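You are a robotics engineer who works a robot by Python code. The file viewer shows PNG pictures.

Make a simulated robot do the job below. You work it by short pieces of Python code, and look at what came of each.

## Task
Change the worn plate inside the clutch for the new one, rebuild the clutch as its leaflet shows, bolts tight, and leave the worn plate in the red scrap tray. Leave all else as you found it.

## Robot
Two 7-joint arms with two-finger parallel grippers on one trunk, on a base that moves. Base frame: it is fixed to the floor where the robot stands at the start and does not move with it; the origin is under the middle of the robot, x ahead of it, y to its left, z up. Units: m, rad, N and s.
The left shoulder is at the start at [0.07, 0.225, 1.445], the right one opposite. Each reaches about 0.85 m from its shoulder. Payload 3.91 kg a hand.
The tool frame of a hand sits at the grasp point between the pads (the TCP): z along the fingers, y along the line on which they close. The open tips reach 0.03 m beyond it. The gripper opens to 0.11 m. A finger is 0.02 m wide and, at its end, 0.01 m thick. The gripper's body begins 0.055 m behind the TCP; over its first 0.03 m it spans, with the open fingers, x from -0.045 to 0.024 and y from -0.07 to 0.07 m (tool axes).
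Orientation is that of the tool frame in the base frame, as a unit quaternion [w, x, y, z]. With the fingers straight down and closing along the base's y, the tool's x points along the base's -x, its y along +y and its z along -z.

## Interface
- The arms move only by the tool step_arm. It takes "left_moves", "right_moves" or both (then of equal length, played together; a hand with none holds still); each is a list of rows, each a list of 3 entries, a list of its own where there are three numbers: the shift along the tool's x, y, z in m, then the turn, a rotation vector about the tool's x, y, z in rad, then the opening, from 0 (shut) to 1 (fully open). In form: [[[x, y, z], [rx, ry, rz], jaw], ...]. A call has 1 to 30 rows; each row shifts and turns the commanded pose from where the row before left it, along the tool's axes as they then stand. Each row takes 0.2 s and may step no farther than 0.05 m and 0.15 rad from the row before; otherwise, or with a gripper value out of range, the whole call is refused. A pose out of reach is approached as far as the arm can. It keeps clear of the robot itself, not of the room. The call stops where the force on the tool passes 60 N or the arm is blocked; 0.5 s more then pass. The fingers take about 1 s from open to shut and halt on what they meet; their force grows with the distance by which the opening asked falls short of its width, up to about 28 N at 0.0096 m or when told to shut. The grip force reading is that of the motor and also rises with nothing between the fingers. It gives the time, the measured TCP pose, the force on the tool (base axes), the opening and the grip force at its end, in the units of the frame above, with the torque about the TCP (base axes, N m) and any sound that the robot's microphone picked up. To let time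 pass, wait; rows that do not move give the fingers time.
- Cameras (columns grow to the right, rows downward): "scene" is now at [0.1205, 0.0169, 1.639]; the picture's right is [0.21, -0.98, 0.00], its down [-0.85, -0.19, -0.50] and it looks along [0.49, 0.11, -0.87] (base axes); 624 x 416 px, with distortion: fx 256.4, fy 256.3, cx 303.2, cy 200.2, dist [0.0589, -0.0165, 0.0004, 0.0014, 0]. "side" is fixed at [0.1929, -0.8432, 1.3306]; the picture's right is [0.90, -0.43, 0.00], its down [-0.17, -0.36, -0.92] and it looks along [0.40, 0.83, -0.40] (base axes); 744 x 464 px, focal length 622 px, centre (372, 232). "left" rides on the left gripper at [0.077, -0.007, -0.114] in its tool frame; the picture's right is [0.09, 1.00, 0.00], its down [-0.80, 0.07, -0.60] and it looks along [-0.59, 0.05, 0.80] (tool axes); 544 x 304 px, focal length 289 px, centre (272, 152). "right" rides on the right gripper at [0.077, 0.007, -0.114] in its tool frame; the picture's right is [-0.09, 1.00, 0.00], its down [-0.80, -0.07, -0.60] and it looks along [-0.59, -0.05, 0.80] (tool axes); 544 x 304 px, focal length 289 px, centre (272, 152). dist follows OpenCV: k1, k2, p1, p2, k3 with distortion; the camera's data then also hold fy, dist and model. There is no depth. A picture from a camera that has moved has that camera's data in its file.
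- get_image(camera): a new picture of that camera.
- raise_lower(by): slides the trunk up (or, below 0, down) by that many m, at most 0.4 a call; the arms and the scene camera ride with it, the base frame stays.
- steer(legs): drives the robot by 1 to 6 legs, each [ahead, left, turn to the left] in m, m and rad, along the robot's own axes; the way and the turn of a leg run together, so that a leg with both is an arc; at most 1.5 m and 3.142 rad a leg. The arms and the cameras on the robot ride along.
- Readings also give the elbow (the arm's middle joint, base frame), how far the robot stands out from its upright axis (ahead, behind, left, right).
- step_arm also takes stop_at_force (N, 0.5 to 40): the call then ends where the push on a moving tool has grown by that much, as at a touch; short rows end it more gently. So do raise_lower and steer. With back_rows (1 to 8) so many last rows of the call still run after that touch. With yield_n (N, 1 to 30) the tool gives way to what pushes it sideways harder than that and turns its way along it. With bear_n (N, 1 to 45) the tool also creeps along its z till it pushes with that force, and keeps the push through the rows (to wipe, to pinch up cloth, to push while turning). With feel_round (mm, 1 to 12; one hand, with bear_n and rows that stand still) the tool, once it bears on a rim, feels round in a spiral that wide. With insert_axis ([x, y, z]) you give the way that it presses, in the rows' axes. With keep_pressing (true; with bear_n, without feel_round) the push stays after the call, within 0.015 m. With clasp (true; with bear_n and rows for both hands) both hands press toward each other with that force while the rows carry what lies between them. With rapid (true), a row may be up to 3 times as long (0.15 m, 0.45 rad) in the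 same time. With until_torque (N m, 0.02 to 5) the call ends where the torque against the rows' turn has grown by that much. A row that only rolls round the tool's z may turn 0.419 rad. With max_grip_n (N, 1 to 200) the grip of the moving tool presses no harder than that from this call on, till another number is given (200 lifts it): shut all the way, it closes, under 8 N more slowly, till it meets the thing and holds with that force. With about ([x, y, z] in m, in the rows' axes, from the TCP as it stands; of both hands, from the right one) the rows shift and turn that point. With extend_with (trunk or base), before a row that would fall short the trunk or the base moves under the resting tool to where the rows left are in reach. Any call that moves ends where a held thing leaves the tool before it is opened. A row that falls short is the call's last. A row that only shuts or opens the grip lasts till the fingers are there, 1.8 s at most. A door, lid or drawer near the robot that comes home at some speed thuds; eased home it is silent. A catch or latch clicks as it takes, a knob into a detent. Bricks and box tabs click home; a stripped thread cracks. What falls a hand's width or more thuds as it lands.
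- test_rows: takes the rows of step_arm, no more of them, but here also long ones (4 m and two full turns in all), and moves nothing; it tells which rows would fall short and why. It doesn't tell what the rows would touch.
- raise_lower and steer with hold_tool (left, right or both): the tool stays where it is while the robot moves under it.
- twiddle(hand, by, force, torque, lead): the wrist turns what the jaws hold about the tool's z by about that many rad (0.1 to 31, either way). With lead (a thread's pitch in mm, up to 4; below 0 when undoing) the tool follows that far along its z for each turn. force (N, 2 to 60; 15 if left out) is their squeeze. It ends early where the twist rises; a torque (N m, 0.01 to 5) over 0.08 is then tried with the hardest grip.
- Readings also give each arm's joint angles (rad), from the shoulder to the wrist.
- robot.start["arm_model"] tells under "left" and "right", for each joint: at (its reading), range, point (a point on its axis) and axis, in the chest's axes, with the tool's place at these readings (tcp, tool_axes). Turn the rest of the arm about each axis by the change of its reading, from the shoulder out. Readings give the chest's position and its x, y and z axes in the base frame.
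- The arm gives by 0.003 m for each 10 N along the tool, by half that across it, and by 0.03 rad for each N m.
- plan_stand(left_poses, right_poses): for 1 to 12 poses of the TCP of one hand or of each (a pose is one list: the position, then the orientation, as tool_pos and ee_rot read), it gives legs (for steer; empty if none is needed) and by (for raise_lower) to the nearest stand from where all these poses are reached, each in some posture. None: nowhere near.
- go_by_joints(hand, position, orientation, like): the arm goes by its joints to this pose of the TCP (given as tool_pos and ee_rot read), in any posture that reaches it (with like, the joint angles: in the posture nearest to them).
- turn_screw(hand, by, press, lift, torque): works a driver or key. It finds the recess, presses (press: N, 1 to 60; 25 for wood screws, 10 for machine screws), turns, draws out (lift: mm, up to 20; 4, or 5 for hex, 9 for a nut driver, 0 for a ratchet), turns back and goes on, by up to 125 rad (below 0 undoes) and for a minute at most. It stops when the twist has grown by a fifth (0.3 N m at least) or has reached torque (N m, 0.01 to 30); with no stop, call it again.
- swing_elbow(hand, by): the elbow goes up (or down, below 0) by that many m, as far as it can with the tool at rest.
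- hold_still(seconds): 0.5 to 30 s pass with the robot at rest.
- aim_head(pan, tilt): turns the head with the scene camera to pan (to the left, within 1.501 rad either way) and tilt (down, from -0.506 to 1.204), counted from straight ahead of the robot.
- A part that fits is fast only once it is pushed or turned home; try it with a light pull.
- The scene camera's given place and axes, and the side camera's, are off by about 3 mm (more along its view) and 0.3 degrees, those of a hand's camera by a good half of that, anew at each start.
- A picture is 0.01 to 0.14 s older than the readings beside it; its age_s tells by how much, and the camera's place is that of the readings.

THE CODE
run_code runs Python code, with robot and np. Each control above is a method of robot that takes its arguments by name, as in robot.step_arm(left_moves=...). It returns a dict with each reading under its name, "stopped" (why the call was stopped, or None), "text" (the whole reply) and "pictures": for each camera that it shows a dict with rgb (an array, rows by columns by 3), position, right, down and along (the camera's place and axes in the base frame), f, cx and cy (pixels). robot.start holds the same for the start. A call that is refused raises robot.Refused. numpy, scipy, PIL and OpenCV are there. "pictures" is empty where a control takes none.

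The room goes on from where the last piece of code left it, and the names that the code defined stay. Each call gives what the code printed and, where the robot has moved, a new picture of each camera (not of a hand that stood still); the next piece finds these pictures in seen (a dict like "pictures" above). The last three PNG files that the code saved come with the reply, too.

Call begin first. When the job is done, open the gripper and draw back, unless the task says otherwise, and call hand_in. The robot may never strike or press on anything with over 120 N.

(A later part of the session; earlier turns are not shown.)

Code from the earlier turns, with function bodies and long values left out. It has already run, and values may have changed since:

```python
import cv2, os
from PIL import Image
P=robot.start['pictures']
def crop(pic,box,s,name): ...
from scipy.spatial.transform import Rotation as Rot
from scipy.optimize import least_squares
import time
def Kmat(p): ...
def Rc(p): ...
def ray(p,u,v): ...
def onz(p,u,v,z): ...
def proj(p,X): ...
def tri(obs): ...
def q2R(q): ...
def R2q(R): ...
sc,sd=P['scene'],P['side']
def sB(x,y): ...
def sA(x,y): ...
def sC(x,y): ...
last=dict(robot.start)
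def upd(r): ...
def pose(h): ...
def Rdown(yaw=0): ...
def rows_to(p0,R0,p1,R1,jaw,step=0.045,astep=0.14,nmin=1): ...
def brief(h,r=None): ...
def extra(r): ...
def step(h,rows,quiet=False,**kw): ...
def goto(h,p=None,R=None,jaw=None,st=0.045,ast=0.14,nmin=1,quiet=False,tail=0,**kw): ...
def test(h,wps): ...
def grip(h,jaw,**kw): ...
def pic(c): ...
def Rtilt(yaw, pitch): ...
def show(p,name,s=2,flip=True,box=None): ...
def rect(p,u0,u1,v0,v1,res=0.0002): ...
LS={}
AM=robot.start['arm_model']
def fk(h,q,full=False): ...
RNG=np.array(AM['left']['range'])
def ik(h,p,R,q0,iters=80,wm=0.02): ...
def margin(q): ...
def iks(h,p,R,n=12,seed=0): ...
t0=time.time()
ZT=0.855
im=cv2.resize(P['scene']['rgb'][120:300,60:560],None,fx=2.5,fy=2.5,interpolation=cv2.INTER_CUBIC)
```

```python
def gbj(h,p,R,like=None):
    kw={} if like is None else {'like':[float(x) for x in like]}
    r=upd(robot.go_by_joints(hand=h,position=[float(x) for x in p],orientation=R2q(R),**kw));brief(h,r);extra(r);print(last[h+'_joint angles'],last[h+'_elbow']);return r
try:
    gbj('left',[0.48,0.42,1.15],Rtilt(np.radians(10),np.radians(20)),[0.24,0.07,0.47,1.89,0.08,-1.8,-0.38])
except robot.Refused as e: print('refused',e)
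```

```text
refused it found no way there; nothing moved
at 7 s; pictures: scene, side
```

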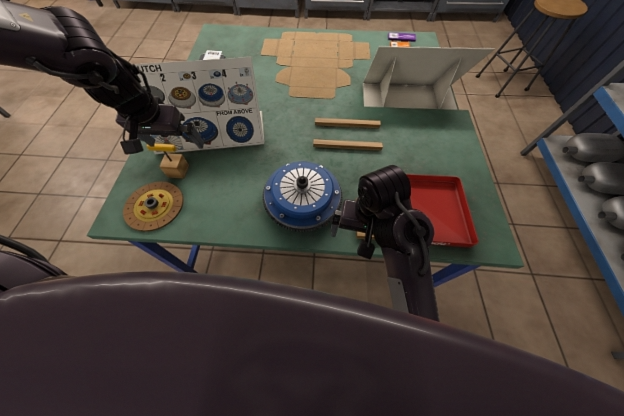

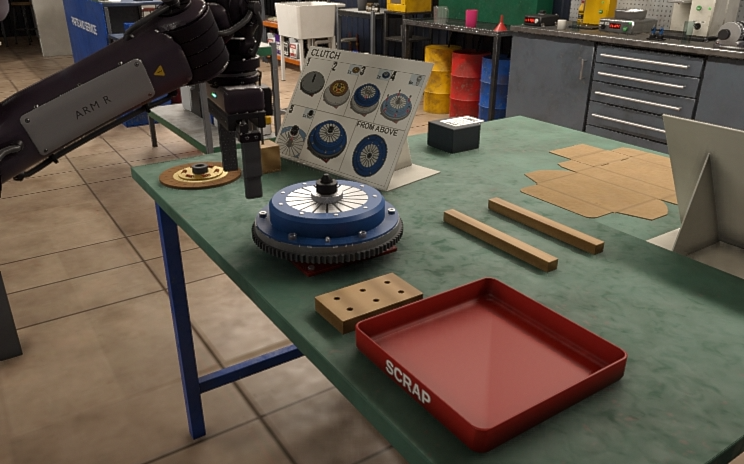

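```python
r=upd(robot.swing_elbow(hand='left',by=-0.35));brief('left',r);extra(r);print(last['left_joint angles'],last['left_elbow'])
```

```text
left t 8.8 p [0.4791 0.4193 1.1721] z-axis [ 0.2532  0.0417 -0.9665] yaw 9.9 F [1.6, 0.2, 0.0] T [-0.03, 0.0, -0.01] w 0.11 ff 0.1 stop: None
   >> left hand out of reach, approached as far as the arm can: row 1
[-1.025, 1.799, 0.897, 1.833, -1.194, -0.077, 2.201] [0.1475, 0.5135, 1.4771]
at 9 s; pictures: scene, side
```

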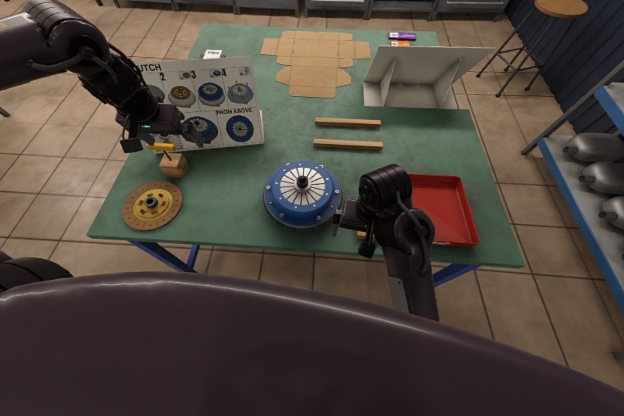

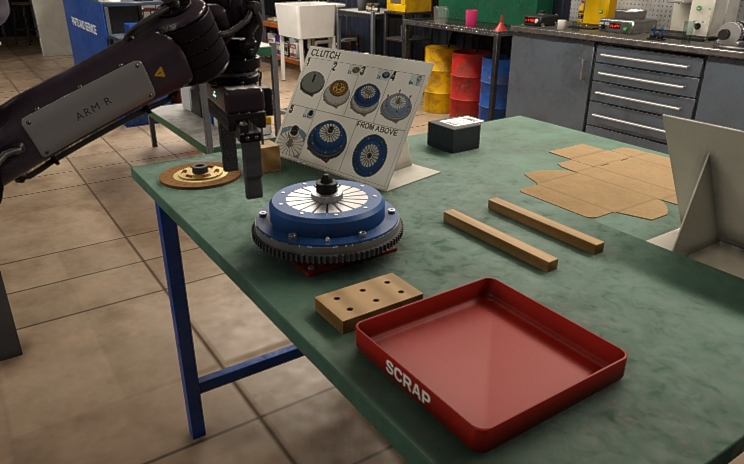

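```python
try:
    gbj('left',[0.48,0.42,1.16],Rtilt(np.radians(10),np.radians(15)),[1.15,1.36,-1.21,1.76,-1.31,-0.23,2.1])
    gbj('left',[0.48,0.42,1.14],Rtilt(np.radians(10),np.radians(25)),[0.2,0.3,0.1,1.85,-0.3,-1.6,0.2])
except robot.Refused as e: print('refused',e)
```

```text
left t 13.7 p [0.4801 0.4197 1.16  ] z-axis [ 0.2549  0.0426 -0.966 ] yaw 10.2 F [0.1, -0.1, -0.8] T [0.01, -0.02, 0.0] w 0.11 ff 0.1 stop: None
[1.124, 1.367, -1.141, 1.789, -1.353, -0.229, 2.117] [0.1437, 0.5136, 1.4197]
refused it found no way there; nothing moved
at 14 s; pictures: scene, left, side
```

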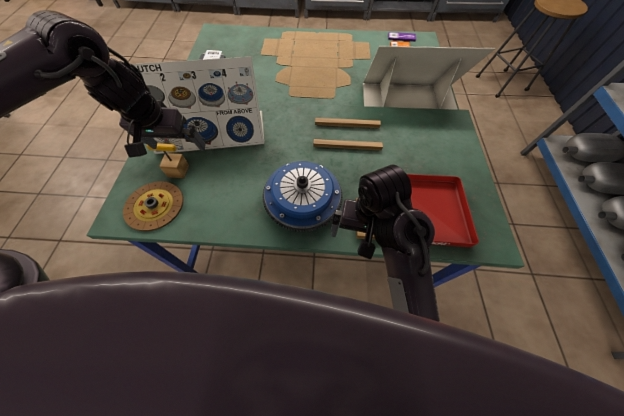

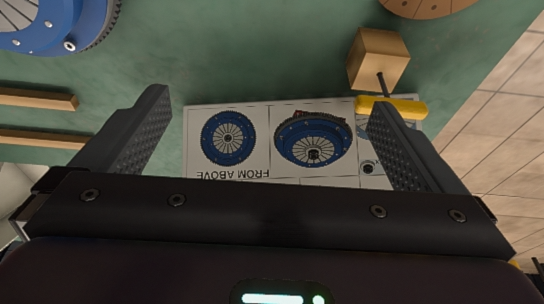

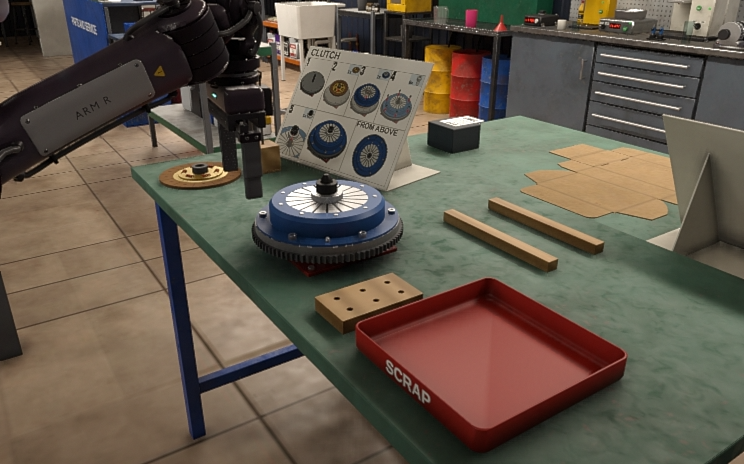

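```python
goto('right',[0.40,-0.22,1.08],Rdown(0))
print(last['right_joint angles'])
test('left',[([0.48,0.25,1.14],Rtilt(0,0)),([0.49,0.13,1.10],Rtilt(0,0))])
goto('left',[0.48,0.25,1.14],Rtilt(0,0))
goto('left',[0.49,0.13,1.10],Rtilt(0,0))
print(last['left_joint angles'],last['left_elbow'])
p=pic('left');V1=p
show(p,'a.png',3,box=(60,0,490,200))
```

```text
right t 15.1 p [ 0.3689 -0.0694  1.0862] z-axis [-0.002 -0.002 -1.   ] yaw -0.0 F [-0.6, 0.3, -0.1] T [0.0, 0.0, 0.0] w 0.1098 ff 0.1 stop: None
   >> right hand out of reach, approached as far as the arm can: row 1 (row 1: the arm would meet the robot's body; short by 0.036 m and 0.0 rad)
   >> right joints allow a turn about the tool's z of: [2.618, 0.0]
[-0.113, -0.098, -0.354, 2.068, -0.311, -2.012, 0.625]
every row is in reach
left t 17.0 p [0.4809 0.2488 1.1401] z-axis [ 0.002  0.002 -1.   ] yaw -0.1 F [0.1, 0.8, -0.5] T [0.01, 0.0, -0.01] w 0.11 ff 0.0 stop: None
   >> left joints allow a turn about the tool's z of: [5.585, -0.524]
left t 18.2 p [0.4893 0.1304 1.1011] z-axis [ 0.002  0.002 -1.   ] yaw -0.1 F [0.6, 0.4, 0.0] T [-0.02, -0.01, 0.0] w 0.11 ff 0.1 stop: None
   >> left joints allow a turn about the tool's z of: [5.934, -0.349]
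[1.634, 0.527, -1.911, 1.632, -1.258, 0.028, 2.67] [0.338, 0.3604, 1.4544]
at 18 s; pictures: scene, right, left, side, a.png
```

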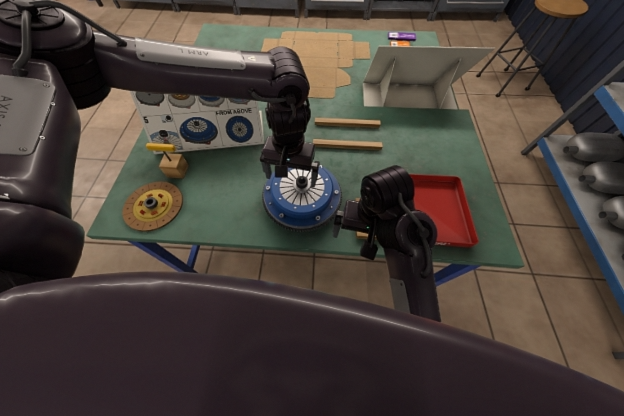

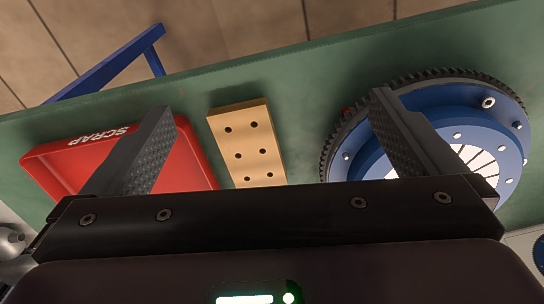

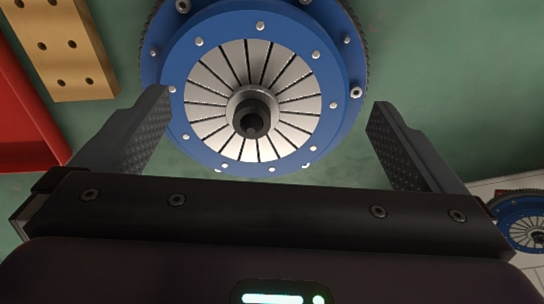

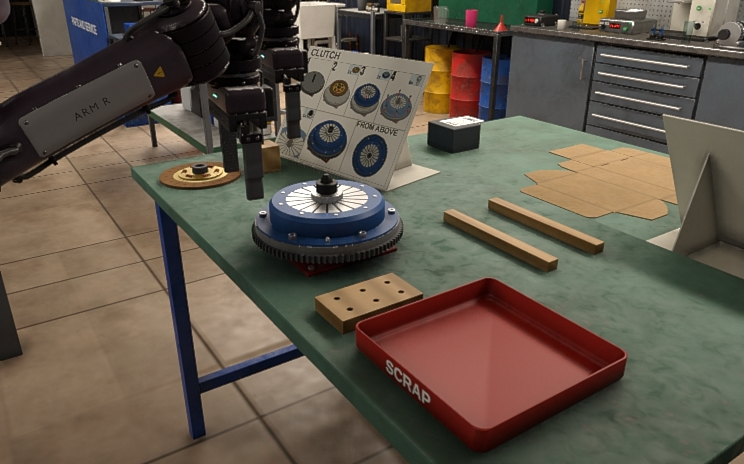

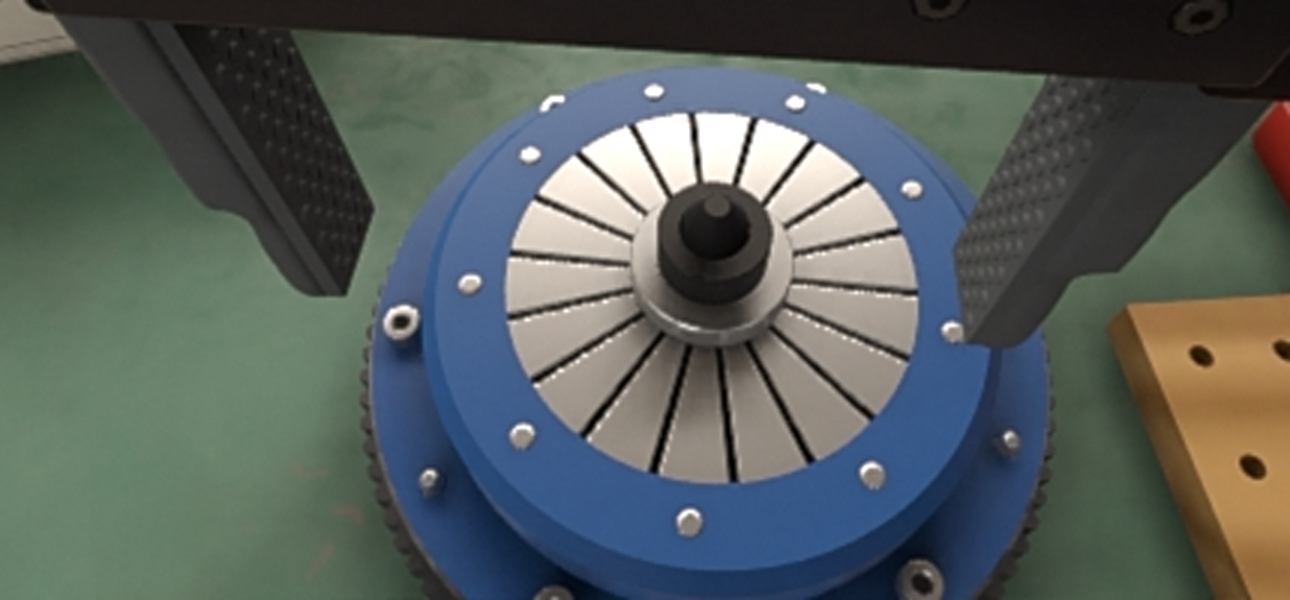

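```python
for X in([0.05,0,0.85],[0.1,0,0.85],[0.2,0,0.85],[0.1,0,1.2],[0.28,0,0.3],[0.2,0,0.5]): print(X,proj(sd,X))
test('right',[([0.43,-0.09,1.10],Rtilt(0,np.radians(25))),([0.47,-0.28,1.12],Rtilt(0,np.radians(40)))])
print(robot.plan_stand(left_poses=[[0.904,0.005+.11,0.91]+R2q(Rdown(-np.pi/2))],right_poses=[[0.904,0.005-.11,0.91]+R2q(Rdown(np.pi/2))])['text'])
print(robot.plan_stand(left_poses=[[0.563,0.117+.11,0.94]+R2q(Rdown(-np.pi/2))],right_poses=[[0.563,0.117-.11,0.94]+R2q(Rdown(np.pi/2))])['text'])
print(robot.plan_stand(left_poses=[[1.1,0.005+.11,0.91]+R2q(Rtilt(0,1.0))])['text'])
```

```text
[0.05, 0, 0.85] [  3.2639 351.3779]
[0.1, 0, 0.85] [ 44.7413 342.2698]
[0.2, 0, 0.85] [122.1739 325.2662]
[0.1, 0, 1.2] [-19.8515  83.8275]
[0.28, 0, 0.3] [216.5166 571.0495]
[0.2, 0, 0.5] [156.175  505.7793]
every row is in reach
legs: [[0.375, 0.0, 0.0]]
by: -0.2
legs: [[0.075, 0.0, 0.0]]
by: -0.1
legs: [[0.375, 0.0, 0.0]]
by: -0.3
at 18 s; pictures: scene, side
```

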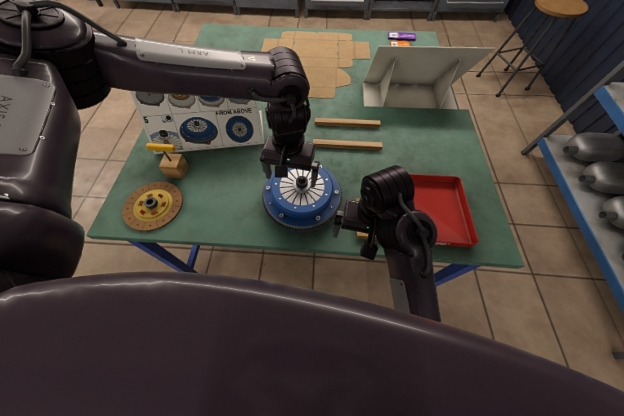

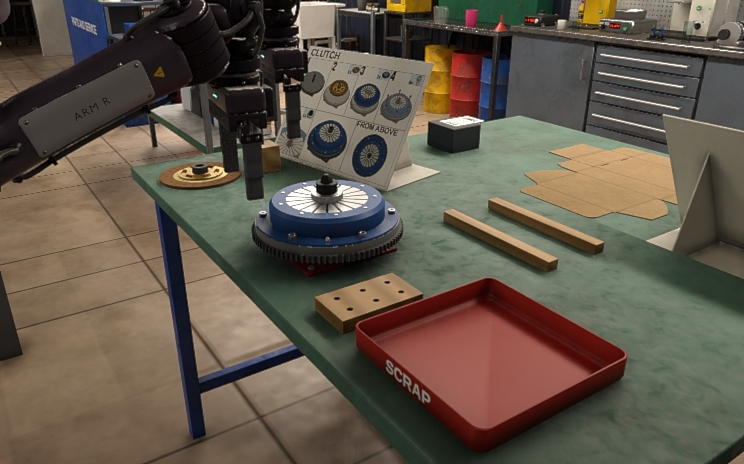

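```python
goto('right',[0.43,-0.09,1.10],Rtilt(0,np.radians(25)))
goto('right',[0.47,-0.28,1.14],Rtilt(0,np.radians(50)))
print(last['right_joint angles'],last['right_elbow'])
r=upd(robot.swing_elbow(hand='right',by=0.3));brief('right',r);extra(r);print(last['right_joint angles'],last['right_elbow'])
```

```text
right t 20.2 p [ 0.4326 -0.09    1.1   ] z-axis [ 0.4237  0.0059 -0.9058] yaw -0.1 F [-0.3, -0.1, -0.8] T [0.0, -0.01, -0.02] w 0.1098 ff 0.0 stop: None
   >> right joints allow a turn about the tool's z of: [3.142, -1.047]
right t 21.8 p [ 0.4692 -0.2791  1.1395] z-axis [ 0.7678 -0.0027 -0.6407] yaw -0.1 F [-0.2, 0.3, 0.7] T [-0.03, -0.01, -0.02] w 0.1098 ff 0.1 stop: None
   >> right joints allow a turn about the tool's z of: [1.047, -4.538]
[-0.394, 0.34, 0.209, 2.279, -0.515, -0.935, 0.693] [-0.017, -0.3274, 1.1779]
right t 25.2 p [ 0.4695 -0.2805  1.1381] z-axis [ 0.7655 -0.0018 -0.6434] yaw 0.1 F [0.0, 0.3, -0.8] T [-0.01, -0.04, 0.02] w 0.1098 ff 0.1 stop: None
   >> right hand out of reach, approached as far as the arm can: row 1
[0.649, 1.489, -1.248, 2.293, -0.134, -0.801, 1.641] [0.0989, -0.5213, 1.4165]
at 25 s; pictures: scene, right, side
```

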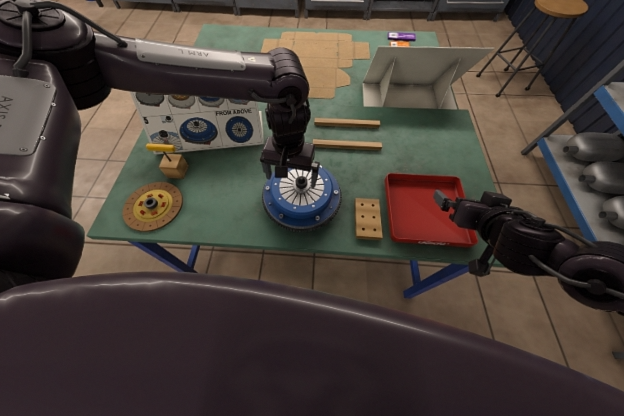

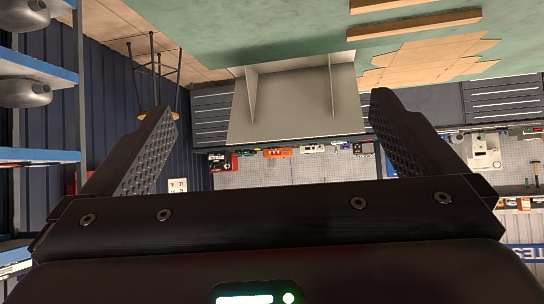

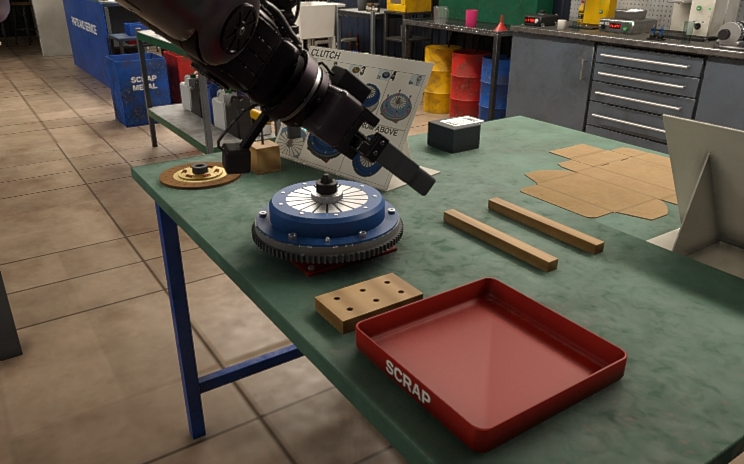

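```python
w=[([0.42,-0.33,1.10],Rtilt(0,0)),([0.42,-0.33,1.10],Rtilt(np.radians(70),0)),([0.38,-0.33,1.10],Rtilt(np.radians(140),np.radians(15)))]
t=test('right',w)
if 'every row' in t['text']:
    for p_,R_ in w: goto('right',p_,R_)
print(last['right_joint angles'],last['right_elbow'])
p=pic('right');show(p,'a.png',2.5);VB=p
```

```text
every row is in reach
right t 27.8 p [ 0.4201 -0.3304  1.1016] z-axis [ 0.002  0.002 -1.   ] yaw 0.1 F [0.5, -0.2, -0.4] T [-0.02, 0.0, -0.01] w 0.1098 ff 0.2 stop: None
   >> right joints allow a turn about the tool's z of: [0.698, -5.236]
right t 30.5 p [ 0.4184 -0.3291  1.1005] z-axis [-0.0061 -0.0018 -1.    ] yaw 69.9 F [-0.1, 0.6, 0.5] T [-0.02, -0.01, -0.02] w 0.1098 ff 0.1 stop: None
   >> right joints allow a turn about the tool's z of: [1.92, -4.014]
right t 32.8 p [ 0.3801 -0.3297  1.0997] z-axis [-0.1967  0.1678 -0.966 ] yaw 140.4 F [-0.8, 0.1, 0.0] T [-0.01, -0.01, 0.02] w 0.1098 ff 0.1 stop: None
   >> right joints allow a turn about the tool's z of: [3.316, -2.618]
[1.515, 1.248, -1.799, 1.838, -1.372, 0.157, -0.3] [0.1829, -0.5022, 1.4376]
at 33 s; pictures: scene, right, side, a.png
```

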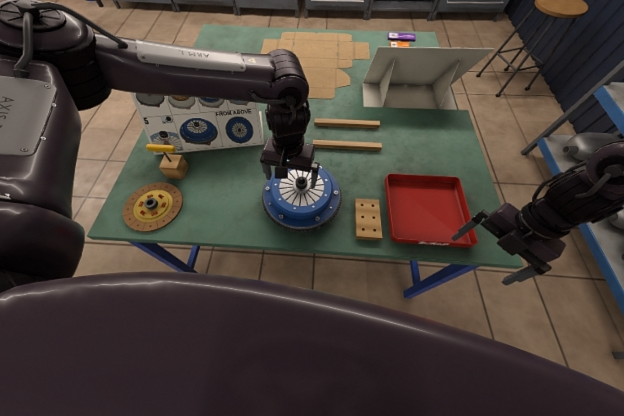

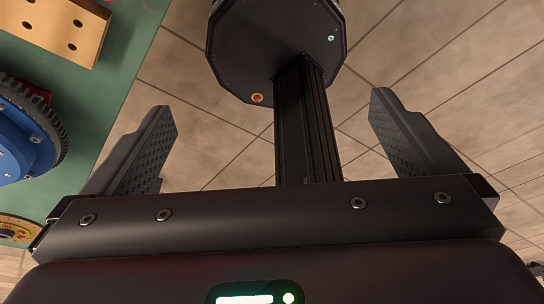

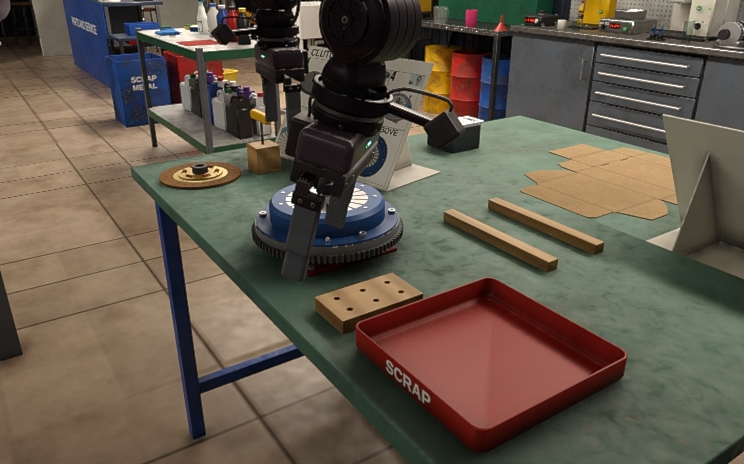

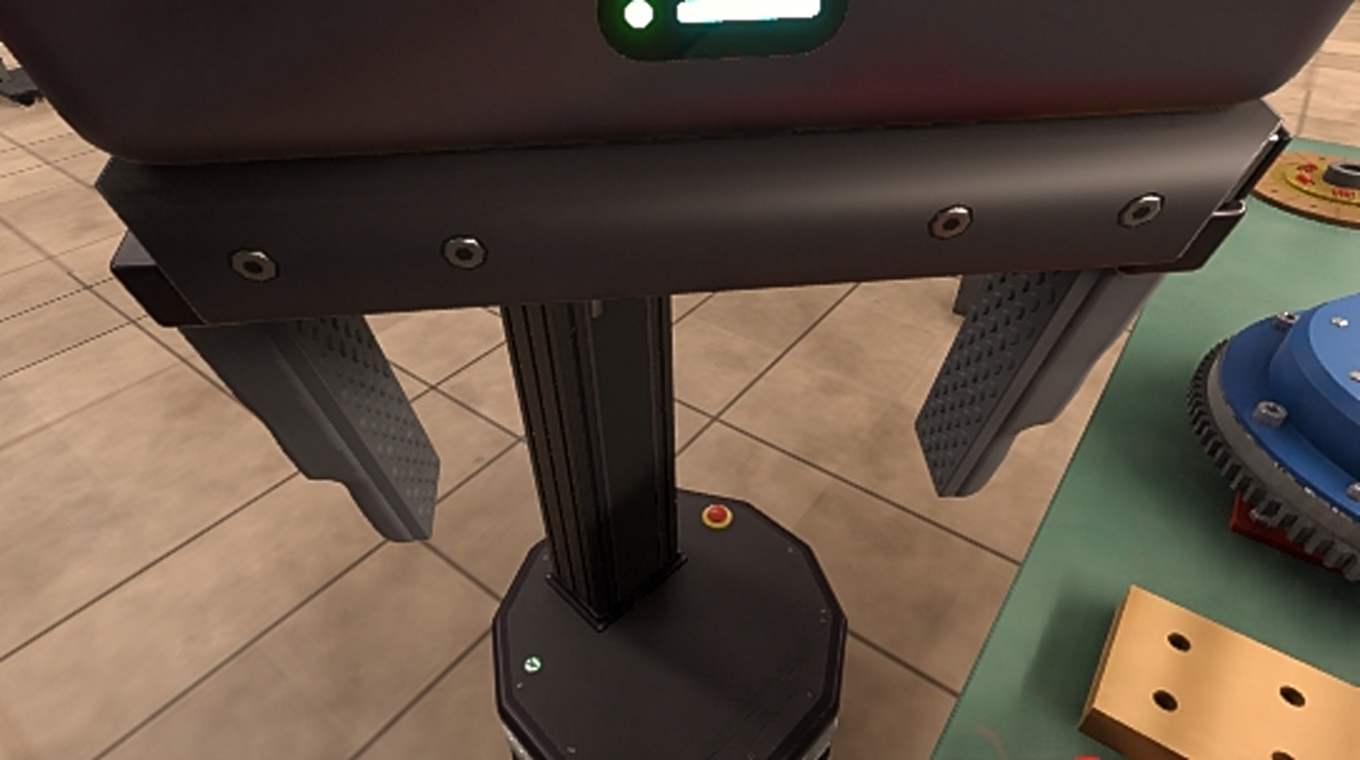

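```python
for uv in [(304,50),(325,72),(272,77)]: print(uv,onz(VB,*uv,0.3),onz(VB,*uv,0.2))
TH=np.radians(8.5);NV=np.array([np.cos(TH),np.sin(TH),0]);LV=np.array([-np.sin(TH),np.cos(TH),0])
qL=np.array([1.2,1.0,-1.5,1.6,-1.2,0,1.0]);qR=np.array([1.2,1.0,-1.5,1.6,-1.2,0,1.0])
def ev(h,n,l,z,yaw,sn,sl,dz,pitch=0):
    q,e,el=ik(h,np.array([n-sn,l-sl,z-dz]),Rtilt(np.radians(yaw),pitch),qL if h=='left' else qR,iters=50)
    return 'X' if e>0.002 else '%.2f(j%d)'%(margin(q)[:6].min(),margin(q)[:6].argmin()+1)
for sn,sl,dz in[(0.12,0.03,-0.05),(0.15,0.03,-0.05),(0.15,0.03,-0.12),(0.18,0.03,-0.08),(0.28,-0.05,-0.1),(0.3,-0.05,-0.18)]:
    print(sn,sl,dz)
    print(' key',ev('left',.67,.5,1.1,-45,sn,sl,dz),'bolts key',[ev('left',.574+.114*np.cos(a),.032+.114*np.sin(a),1.06,-60,sn,sl,dz) for a in np.radians([6,66,126,186,246,306])+.25])
    print(' bolts R',[ev('right',.574+.114*np.cos(a),.032+.114*np.sin(a),.945,60,sn,sl,dz) for a in np.radians([6,66,126,186,246,306])+.25],'blk',ev('right',.47,-.195,.91,60,sn,sl,dz),'tray',ev('right',.566,-.388,.91,60,sn,sl,dz),'new',ev('left',.51,.535,.90,-60,sn,sl,dz))
    print(' clasp',[(ev('left',n,l+.105,z,-90,sn,sl,dz),ev('right',n,l-.105,z,90,sn,sl,dz)) for n,l,z in[(.574,.032,.95),(.574,.032,1.06),(.89,-.13,1.0),(.89,-.13,.92)]])
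```

```text
(304, 50) [-0.0274 -0.1014  0.3   ] [-0.0818 -0.0677  0.2   ]
(325, 72) [-0.1521 -0.0985  0.3   ] [-0.2205 -0.0644  0.2   ]
(272, 77) [-0.0293  0.0545  0.3   ] [-0.0838  0.1057  0.2   ]
0.12 0.03 -0.05
 key 0.14(j5) bolts key ['0.26(j5)', '0.30(j5)', '0.32(j5)', '0.33(j5)', '0.23(j2)', '0.20(j2)']
 bolts R ['0.05(j2)', '0.10(j2)', '0.25(j5)', '0.30(j5)', '0.31(j5)', '0.28(j5)'] blk 0.38(j5) tray 0.43(j5) new 0.53(j5)
 clasp [('0.32(j5)', '0.32(j5)'), ('0.31(j5)', '0.31(j5)'), ('X', 'X'), ('X', 'X')]
0.15 0.03 -0.05
 key 0.13(j5) bolts key ['0.28(j5)', '0.30(j5)', '0.32(j5)', '0.33(j5)', '0.24(j2)', '0.25(j5)']
 bolts R ['0.22(j5)', '0.16(j2)', '0.25(j5)', '0.30(j5)', '0.31(j5)', '0.29(j5)'] blk 0.39(j5) tray 0.45(j5) new 0.57(j5)
 clasp [('0.33(j5)', '0.32(j5)'), ('0.31(j5)', '0.32(j5)'), ('X', 'X'), ('X', 'X')]
0.15 0.03 -0.12
 key 0.07(j5) bolts key ['0.30(j5)', '0.30(j5)', '0.27(j4)', '0.36(j5)', '0.25(j2)', '0.27(j2)']
 bolts R ['0.22(j5)', '0.18(j2)', '0.29(j5)', '0.32(j5)', '0.30(j5)', '0.29(j5)'] blk 0.26(j5) tray 0.30(j5) new 0.41(j5)
 clasp [('0.31(j5)', '0.31(j5)'), ('0.31(j5)', '0.32(j5)'), ('X', 'X'), ('X', 'X')]
0.18 0.03 -0.08
 key 0.07(j5) bolts key ['0.31(j5)', '0.30(j5)', '0.23(j4)', '0.34(j5)', '0.25(j2)', '0.28(j5)']
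 bolts R ['0.24(j5)', '0.20(j2)', '0.26(j5)', '0.30(j5)', '0.30(j5)', '0.30(j5)'] blk 0.34(j5) tray 0.41(j5) new 0.56(j5)
 clasp [('0.32(j5)', '0.32(j5)'), ('0.31(j5)', '0.32(j5)'), ('X', 'X'), ('X', 'X')]
0.28 -0.05 -0.1
 key X bolts key ['0.29(j5)', '0.10(j4)', 'X', 'X', '0.35(j5)', '0.34(j5)']
 bolts R ['0.18(j2)', 'X', 'X', '0.23(j5)', '0.31(j5)', '0.31(j5)'] blk 0.18(j4) tray 0.39(j4) new 0.74(j5)
 clasp [('0.24(j5)', '0.33(j5)'), ('0.03(j4)', '0.29(j4)'), ('0.22(j5)', '0.24(j5)'), ('0.16(j2)', '0.27(j5)')]
0.3 -0.05 -0.18
 key X bolts key ['0.27(j5)', 'X', 'X', 'X', '0.27(j4)', '0.35(j5)']
 bolts R ['0.19(j2)', 'X', 'X', '0.18(j2)', '0.23(j4)', '0.34(j5)'] blk X tray 0.15(j4) new 0.58(j5)
 clasp [('0.02(j4)', '0.28(j4)'), ('X', '0.18(j4)'), ('0.25(j5)', '0.25(j5)'), ('0.23(j5)', '0.26(j5)')]
at 33 s; pictures: none, as the robot has not moved
```

```python
goto('right',[0.38,-0.28,1.12],Rdown(np.radians(50)))
goto('left',[0.42,0.2,1.13],Rdown(np.radians(-50)))
tgt=0.14*NV+0.03*LV
r=upd(robot.steer(legs=[[float(tgt[0]),float(tgt[1]),float(TH)]]));print(r['text'])
r=upd(robot.aim_head(pan=0.0,tilt=1.1))
```

```text
right t 35.5 p [ 0.3817 -0.2801  1.1205] z-axis [ 0.0015 -0.0081 -1.    ] yaw 49.5 F [-0.4, -0.2, -0.9] T [-0.02, 0.01, 0.0] w 0.1098 ff 0.0 stop: None
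   >> right joints allow a turn about the tool's z of: [1.396, -4.538]
left t 38.0 p [0.4193 0.2033 1.1298] z-axis [-0.0063  0.0007 -1.    ] yaw -50.1 F [0.8, -0.4, -0.7] T [0.01, 0.01, -0.02] w 0.11 ff 0.0 stop: None
   >> left joints allow a turn about the tool's z of: [4.887, -1.222]
time: 40.1
left_tool_pos: [0.5173, 0.3242, 1.1292]
left_ee_rot: [-0.003, 0.354, 0.935, -0.001]
left_force: [-0.2, 0.3, -1.0]
left_ft_torque: [-0.01, 0.0, -0.01]
left_gripper_width: 0.11
left_finger_force: 0.1
left_joint angles: [1.799, 0.843, -2.035, 2.002, -1.244, 0.021, 1.826]
left_elbow: [0.3411, 0.5326, 1.4888]
right_tool_pos: [0.5506, -0.1588, 1.1207]
right_ee_rot: [-0.002, -0.488, 0.873, -0.003]
right_force: [-0.8, 0.5, 0.3]
right_ft_torque: [0.0, -0.02, -0.01]
right_gripper_width: 0.1098
right_finger_force: 0.1
right_joint angles: [1.573, 1.187, -1.796, 2.108, -1.379, -0.122, 1.613]
right_elbow: [0.4014, -0.4023, 1.4413]
trunk travel left (down, up): [-0.942, -0.002]
robot x, y, heading: [0.1327, 0.0591, 0.151]
stands out: [0.482, 0.265, 0.512, 0.567]
chest position: [0.1374, 0.0613, 1.4463]
chest axes: [[0.9887, 0.15, -0.005], [-0.15, 0.9887, -0.0002], [0.0049, 0.0009, 1.0]]
head pan, tilt: [0.216, 1.047]
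at 41 s; pictures: scene, right, left, side
```

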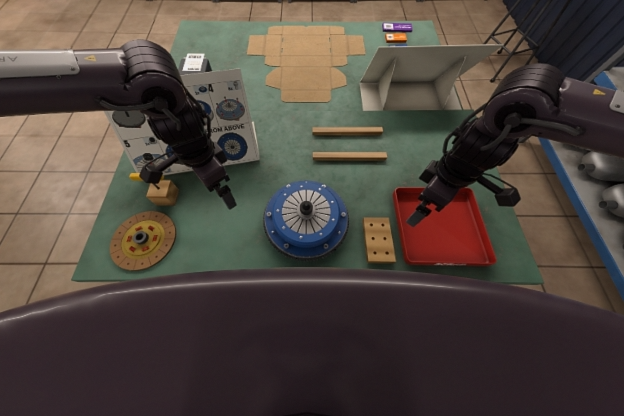

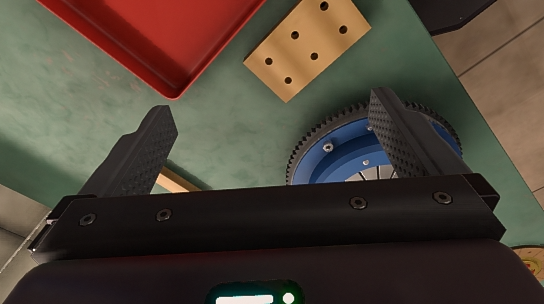

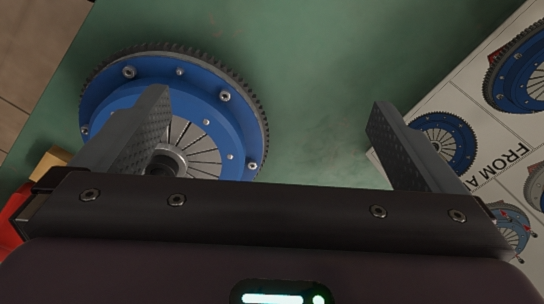

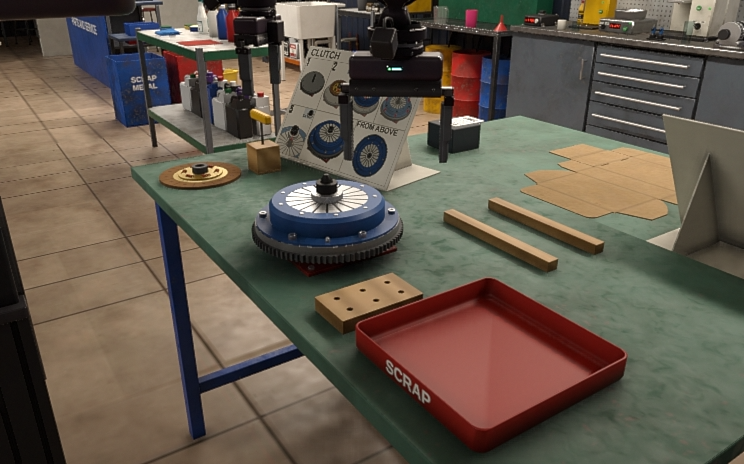

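```python
C0=np.array([0.563,0.117])
def fwd(yaw): return np.array([np.cos(yaw),np.sin(yaw),0])
VIEWS=[]
def snap(h,tag=''):
    r=upd(robot.hold_still(seconds=0.5))
    p=pic(h);p=dict(p);p['hand']=h;p['tcp'],p['Rt']=pose(h);p['tag']=tag;VIEWS.append(p);return p
goto('right',[0.55,-0.25,1.12],quiet=True)
for yaw,d in[(-40,0.09),(-85,0.09),(-130,0.09),(-175,0.08),(-175,-0.0),(-110,0.0),(-45,0.0)]:
    y=np.radians(yaw);pt=np.r_[C0,1.06]-d*fwd(y)
    r=goto('left',pt,Rdown(y));snap('left')
    print(last['left_joint angles'])
def montage(ims,cols,name):
    h=max(i.shape[0] for i in ims);w=max(i.shape[1] for i in ims);rows=(len(ims)+cols-1)//cols
    M=np.zeros((rows*h,cols*w,3),np.uint8)
    for k,i in enumerate(ims): M[k//cols*h:k//cols*h+i.shape[0],k%cols*w:k%cols*w+i.shape[1]]=i
    Image.fromarray(M).save(name)
montage([cv2.resize(v['rgb'][:190,50:490],None,fx=1.6,fy=1.6,interpolation=cv2.INTER_CUBIC) for v in VIEWS],2,'a.png')
for v in VIEWS: print(v['Rt'].T@(v['position']-v['tcp']),v['Rt'].T@v['along'])
```

```text
left t 44.4 p [0.4952 0.1743 1.0609] z-axis [-0.0007 -0.0019 -1.    ] yaw -40.1 F [-0.4, 0.2, -0.4] T [0.0, -0.04, 0.01] w 0.11 ff 0.1 stop: None
   >> left joints allow a turn about the tool's z of: [5.411, -0.873]
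[1.573, 0.386, -1.993, 1.902, -1.168, -0.141, 2.213]
left t 47.0 p [0.555  0.2079 1.0576] z-axis [-0.0069 -0.0046 -1.    ] yaw -84.9 F [0.3, -0.5, -0.3] T [0.0, 0.08, -0.03] w 0.11 ff 0.0 stop: None
   >> left joints allow a turn about the tool's z of: [4.538, -1.92]
[1.667, 0.38, -2.115, 1.723, -1.051, 0.017, 1.258]
left t 49.2 p [0.6218 0.1867 1.0603] z-axis [-0.0007  0.0063 -1.    ] yaw -130.1 F [0.8, -1.5, -0.1] T [-0.02, 0.02, -0.01] w 0.11 ff 0.0 stop: None
   >> left joints allow a turn about the tool's z of: [3.665, -2.793]
[1.71, 0.171, -2.208, 1.443, -0.977, 0.201, 0.443]
left t 51.4 p [0.6417 0.1234 1.059 ] z-axis [-0.0023  0.0059 -1.    ] yaw -175.2 F [-0.8, 0.3, -0.4] T [0.05, 0.0, 0.0] w 0.11 ff 0.1 stop: None
   >> left joints allow a turn about the tool's z of: [2.967, -3.665]
[1.688, -0.044, -2.225, 1.243, -0.972, 0.307, -0.291]
left t 53.5 p [0.5615 0.1188 1.0603] z-axis [ 0.0002 -0.004  -1.    ] yaw -174.8 F [0.2, -0.4, 0.2] T [-0.01, -0.01, 0.0] w 0.11 ff 0.1 stop: None
   >> left joints allow a turn about the tool's z of: [3.142, -3.316]
[1.71, 0.08, -2.155, 1.6, -0.988, 0.119, -0.119]
left t 56.4 p [0.5643 0.1171 1.0598] z-axis [-0.0023  0.0033 -1.    ] yaw -110.1 F [-0.7, -0.1, 0.1] T [0.02, -0.03, 0.01] w 0.11 ff 0.1 stop: None
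   >> left joints allow a turn about the tool's z of: [4.189, -2.269]
[1.599, 0.129, -2.0, 1.559, -1.145, 0.028, 0.93]
left t 59.2 p [0.562  0.1196 1.0592] z-axis [ 0.0029 -0.0034 -1.    ] yaw -44.8 F [-0.3, -0.7, 0.1] T [-0.03, 0.01, 0.01] w 0.11 ff 0.1 stop: None
   >> left joints allow a turn about the tool's z of: [5.411, -1.047]
[1.478, 0.18, -1.862, 1.539, -1.253, -0.086, 1.995]
[ 0.0774 -0.0077 -0.1141] [-0.5914  0.0524  0.8046]
[ 0.0768 -0.0088 -0.1138] [-0.59    0.0552  0.8055]
[ 0.0749 -0.0067 -0.1144] [-0.5917  0.0488  0.8047]
[ 0.0775 -0.0062 -0.1128] [-0.5919  0.0514  0.8044]
[ 0.0772 -0.0056 -0.113 ] [-0.5924  0.0506  0.8041]
[ 0.0754 -0.0081 -0.1133] [-0.5924  0.0538  0.8038]
[ 0.0758 -0.0067 -0.1135] [-0.5926  0.0505  0.804 ]
at 60 s; pictures: scene, right, left, side, a.png
```

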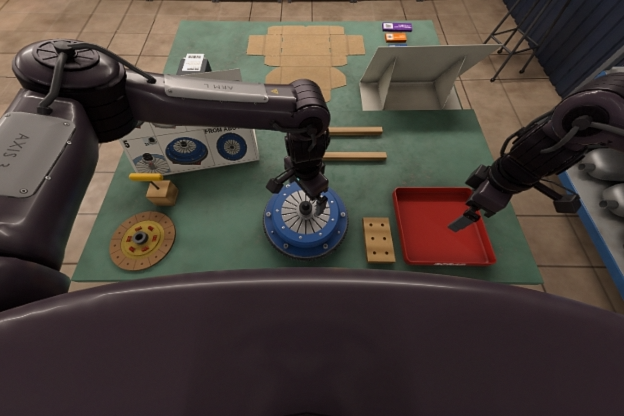

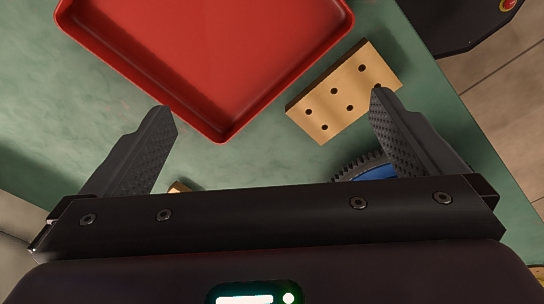

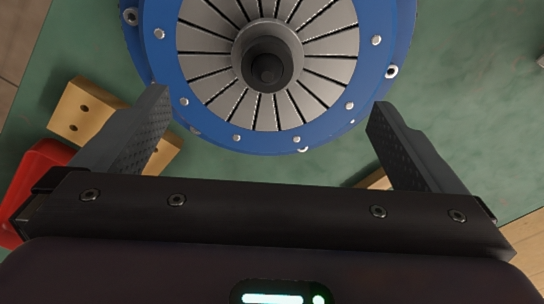

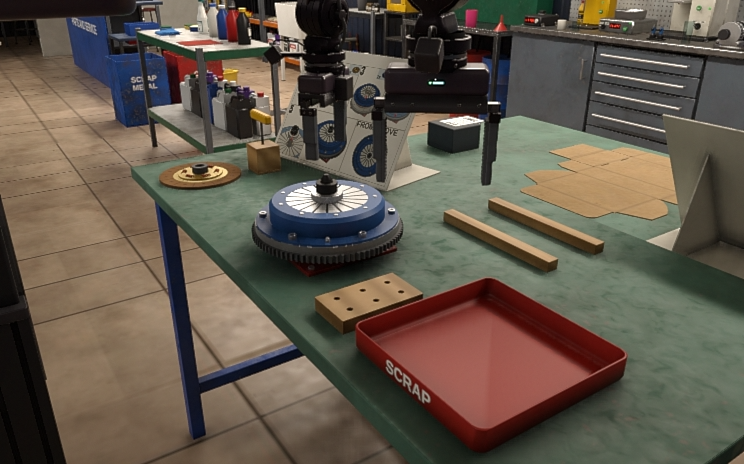

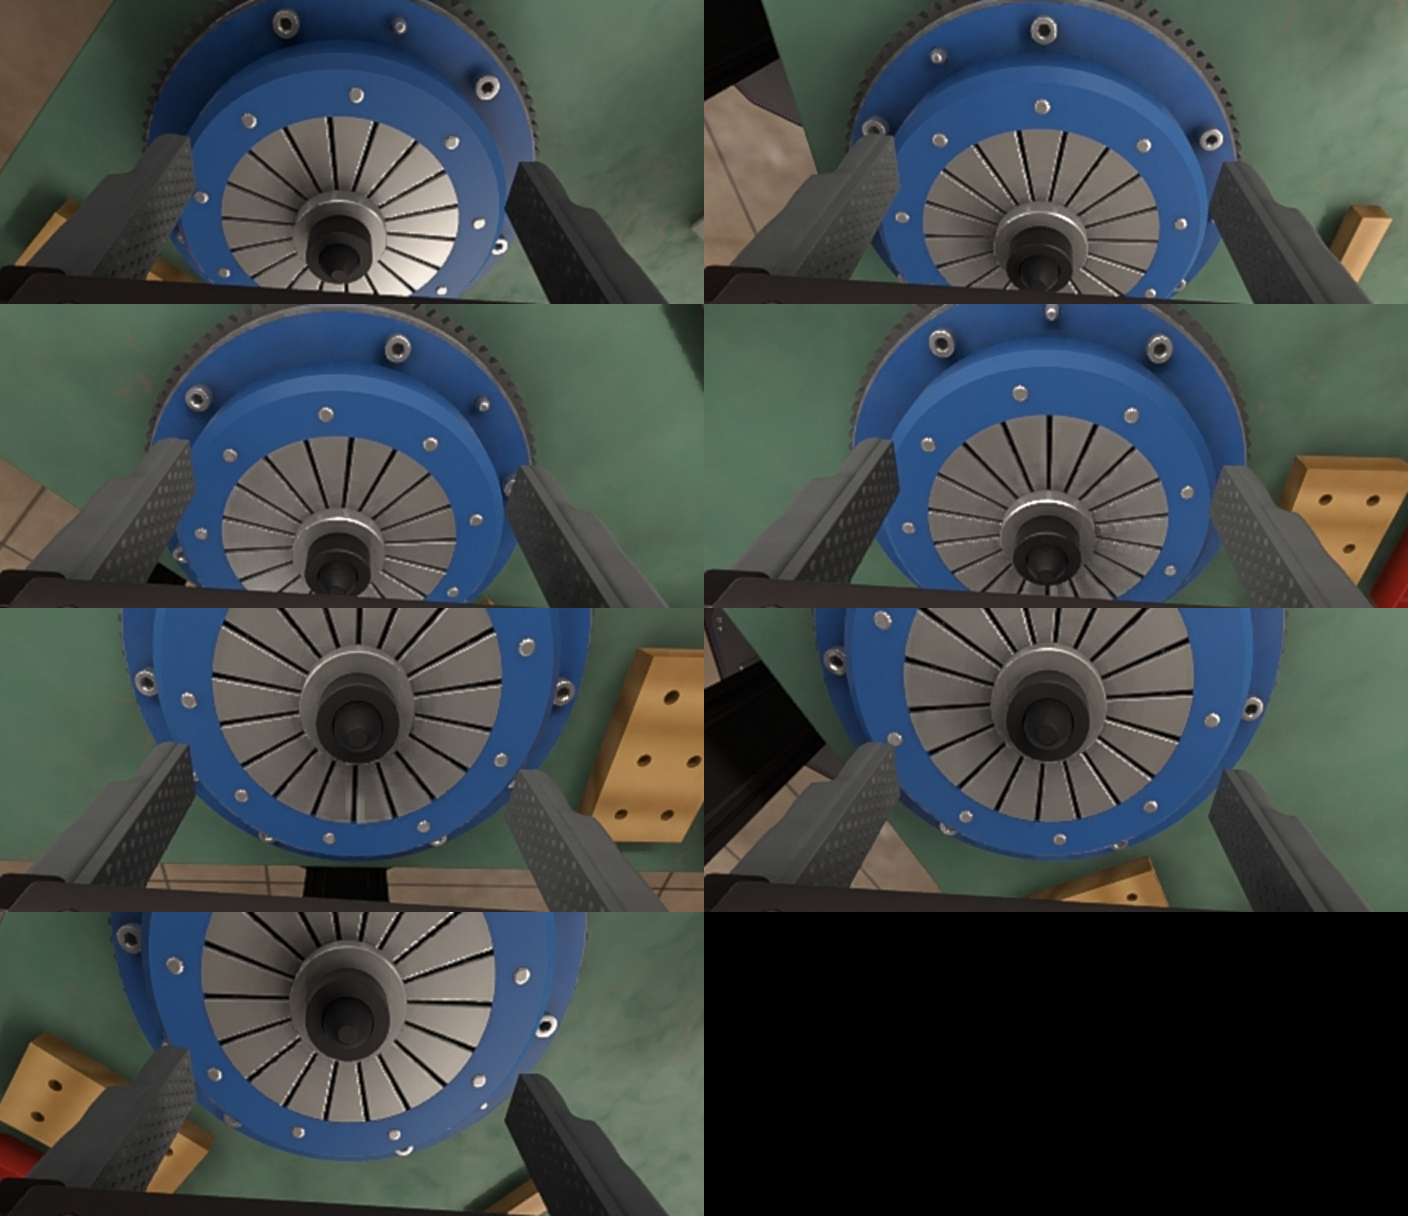

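```python
from scipy import ndimage as ndi
def blob(p,uv,rad=7):
    # non-blue blob on a blue ground
    im=p['rgb'].astype(float);u,v=int(round(uv[0])),int(round(uv[1]));R_=rad+5
    if u-R_<0 or v-R_<0 or u+R_>=im.shape[1] or v+R_>=im.shape[0]: return None
    w=im[v-R_:v+R_+1,u-R_:u+R_+1]
    s=(w[...,0]+1)/(w[...,2]+1)
    m=ndi.binary_fill_holes((s>0.72)&(w.sum(2)>120))
    lab,n=ndi.label(m)
    best=None
    for k in range(1,n+1):
        ys,xs=np.nonzero(lab==k)
        if len(ys)<12 or ys.min()==0 or xs.min()==0 or ys.max()==2*R_ or xs.max()==2*R_: continue
        c=np.array([xs.mean()+u-R_,ys.mean()+v-R_]);d=np.linalg.norm(c-uv)
        if d<rad and(best is None or d<best[0]): best=(d,c,len(ys))
    return None if best is None else best[1]
def m2v(k,x,y): return ((x-704*(k%2)+.5)/1.6-.5+50,(y-304*(k//2)+.5)/1.6-.5)
print(tri([(VIEWS[0],*m2v(0,356,95)),(VIEWS[1],*m2v(1,939,140))]))
print(tri([(VIEWS[0],*m2v(0,452,142)),(VIEWS[1],*m2v(1,1042,106))]))
print(tri([(VIEWS[0],*m2v(0,487,87)),(VIEWS[1],*m2v(1,1044,30)),(VIEWS[2],*m2v(2,197,398))]))
print('tip',tri([(VIEWS[4],*m2v(4,357,734)),(VIEWS[5],*m2v(5,1047,733)),(VIEWS[6],*m2v(6,347,1034))]))
print('dowel',tri([(VIEWS[0],*m2v(0,400,27)),(VIEWS[1],*m2v(1,937,58))]))
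print('dowel',tri([(VIEWS[2],*m2v(2,484,405)),(VIEWS[3],*m2v(3,1051,314))]))
```

```text
(array([0.4947, 0.1727, 0.944 ]), array([0.0004, 0.0004]))
(array([0.5453, 0.2003, 0.9435]), array([0.0003, 0.0003]))
(array([0.5413, 0.2296, 0.9148]), array([0.0004, 0.0006, 0.0003]))
tip (array([0.5589, 0.1161, 0.9807]), array([0.0015, 0.0017, 0.0003]))
dowel (array([0.4869, 0.2061, 0.9156]), array([0.0001, 0.0001]))
dowel (array([0.6736, 0.1333, 0.9143]), array([0.0008, 0.0008]))
at 60 s; pictures: none, as the robot has not moved
```

```python
def ring(c,r,ph,z,n): a=ph+np.arange(n)*2*np.pi/n; return np.c_[c[0]+r*np.cos(a),c[1]+r*np.sin(a),np.full(n,z)]
c=np.array([0.5595,0.117])
G=dict(c=c,rr=0.085,rph=np.arctan2(.2003-.117,.5453-.5595),rz=0.944,br=0.114,bph=np.arctan2(.2296-.117,.5413-.5595),bz=0.9148)
def corrected(p,cal):
    q=dict(p);R=Rc(p);R2=R@Rot.from_rotvec(cal[3:6]).as_matrix()
    q['position']=np.array(p['position'])+R@cal[:3];q['right'],q['down'],q['along']=R2.T;return q
CAL={'left':np.zeros(6),'right':np.zeros(6)}
def detect(views,G):
    obs=[]
    for k,v in enumerate(views):
        vc=corrected(v,CAL[v['hand']])
        for kind,pts in(('r',ring(G['c'],G['rr'],G['rph'],G['rz'],9)),('b',ring(G['c'],G['br'],G['bph'],G['bz'],6))):
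            for j,X in enumerate(pts):
                uv=proj(vc,X)
                if not(0<uv[1]<175 and 0<uv[0]<544): continue
                b=blob(v,uv,6 if kind=='r' else 8)
                if b is not None: obs.append((k,kind,j,b))
    return obs
def fit(views,obs,G,hands=('left',),pv=None):
    nh=len(hands)
    def unpack(x):
        g=dict(c=x[:2],rr=x[2],rph=x[3],rz=x[4],br=x[5],bph=x[6],bz=x[7]);cal={h:x[8+6*i:14+6*i] for i,h in enumerate(hands)};return g,cal
    def res(x):
        g,cal=unpack(x);pts={'r':ring(g['c'],g['rr'],g['rph'],g['rz'],9),'b':ring(g['c'],g['br'],g['bph'],g['bz'],6)}
        vs=[corrected(v,cal[v['hand']]) for v in views]
        out=[]
        if pv:
            D=x[8+6*nh:].reshape(-1,6);vs=[corrected(v,d) for v,d in zip(vs,D)];out+=list((D/np.array([pv[0]]*3+[pv[1]]*3)).ravel())
        o=[(proj(vs[k],pts[kind][j])-b)/(0.25 if kind=='r' else 0.8) for k,kind,j,b in obs]
        for h in hands: out+=list(cal[h]/np.array([.002]*3+[.003]*3))
        return np.r_[np.ravel(o),out]
    x0=np.r_[G['c'],G['rr'],G['rph'],G['rz'],G['br'],G['bph'],G['bz'],np.zeros(6*nh),np.zeros(6*len(views) if pv else 0)]
    s=least_squares(res,x0,loss='soft_l1',x_scale=1e-3)
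    g,cal=unpack(s.x);e=s.fun[:2*len(obs)].reshape(-1,2)
    isr=np.array([o[1]=='r' for o in obs])
    print('rms px rivets',0.25*np.sqrt((e[isr]**2).mean()),'bolts',0.8*np.sqrt((e[~isr]**2).mean()),len(obs))
    print({k:np.round(v,4) for k,v in g.items()},cal)
    if pv: print(s.x[8+6*nh:].reshape(-1,6)*1000)
    return g,cal,e
obs=detect(VIEWS,G)
g,cal,e=fit(VIEWS,obs,G)
g,cal,e=fit(VIEWS,obs,G,pv=(0.0008,0.002))
```

```text
rms px rivets 0.9375112922903742 bolts 0.8937378919639042 47
{'c': array([0.5592, 0.1161]), 'rr': np.float64(0.0836), 'rph': np.float64(1.7173), 'rz': np.float64(0.9408), 'br': np.float64(0.1137), 'bph': np.float64(1.7208), 'bz': np.float64(0.9147)} {'left': array([ 0.0003,  0.0001,  0.0037,  0.0012, -0.0004,  0.0021])}
rms px rivets 0.08964561092014092 bolts 0.3328520090691463 47
{'c': array([0.5591, 0.116 ]), 'rr': np.float64(0.0841), 'rph': np.float64(1.72), 'rz': np.float64(0.9427), 'br': np.float64(0.1144), 'bph': np.float64(1.7203), 'bz': np.float64(0.9159)} {'left': array([ 0.0003,  0.0005,  0.0004, -0.0019,  0.    ,  0.0001])}
[[-0.178  -0.2712  0.1141  0.3884 -0.5539 -0.5444]
 [ 0.5952 -0.0188  0.1406 -0.1307  0.8594  0.0745]
 [-0.2164 -0.6955  0.008   0.7528 -0.1842 -0.2365]
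 [-0.1782  1.6458 -0.2716 -1.2501 -0.1808  0.747 ]
 [ 0.2092  0.4701 -0.0755 -0.7494  0.0354  0.35  ]
 [ 0.4441 -1.0542  0.2959  0.7893  1.0501 -0.0298]
 [-0.5573  0.4507 -0.1405 -0.6757 -0.9238 -0.3022]]
at 60 s; pictures: none, as the robot has not moved
```

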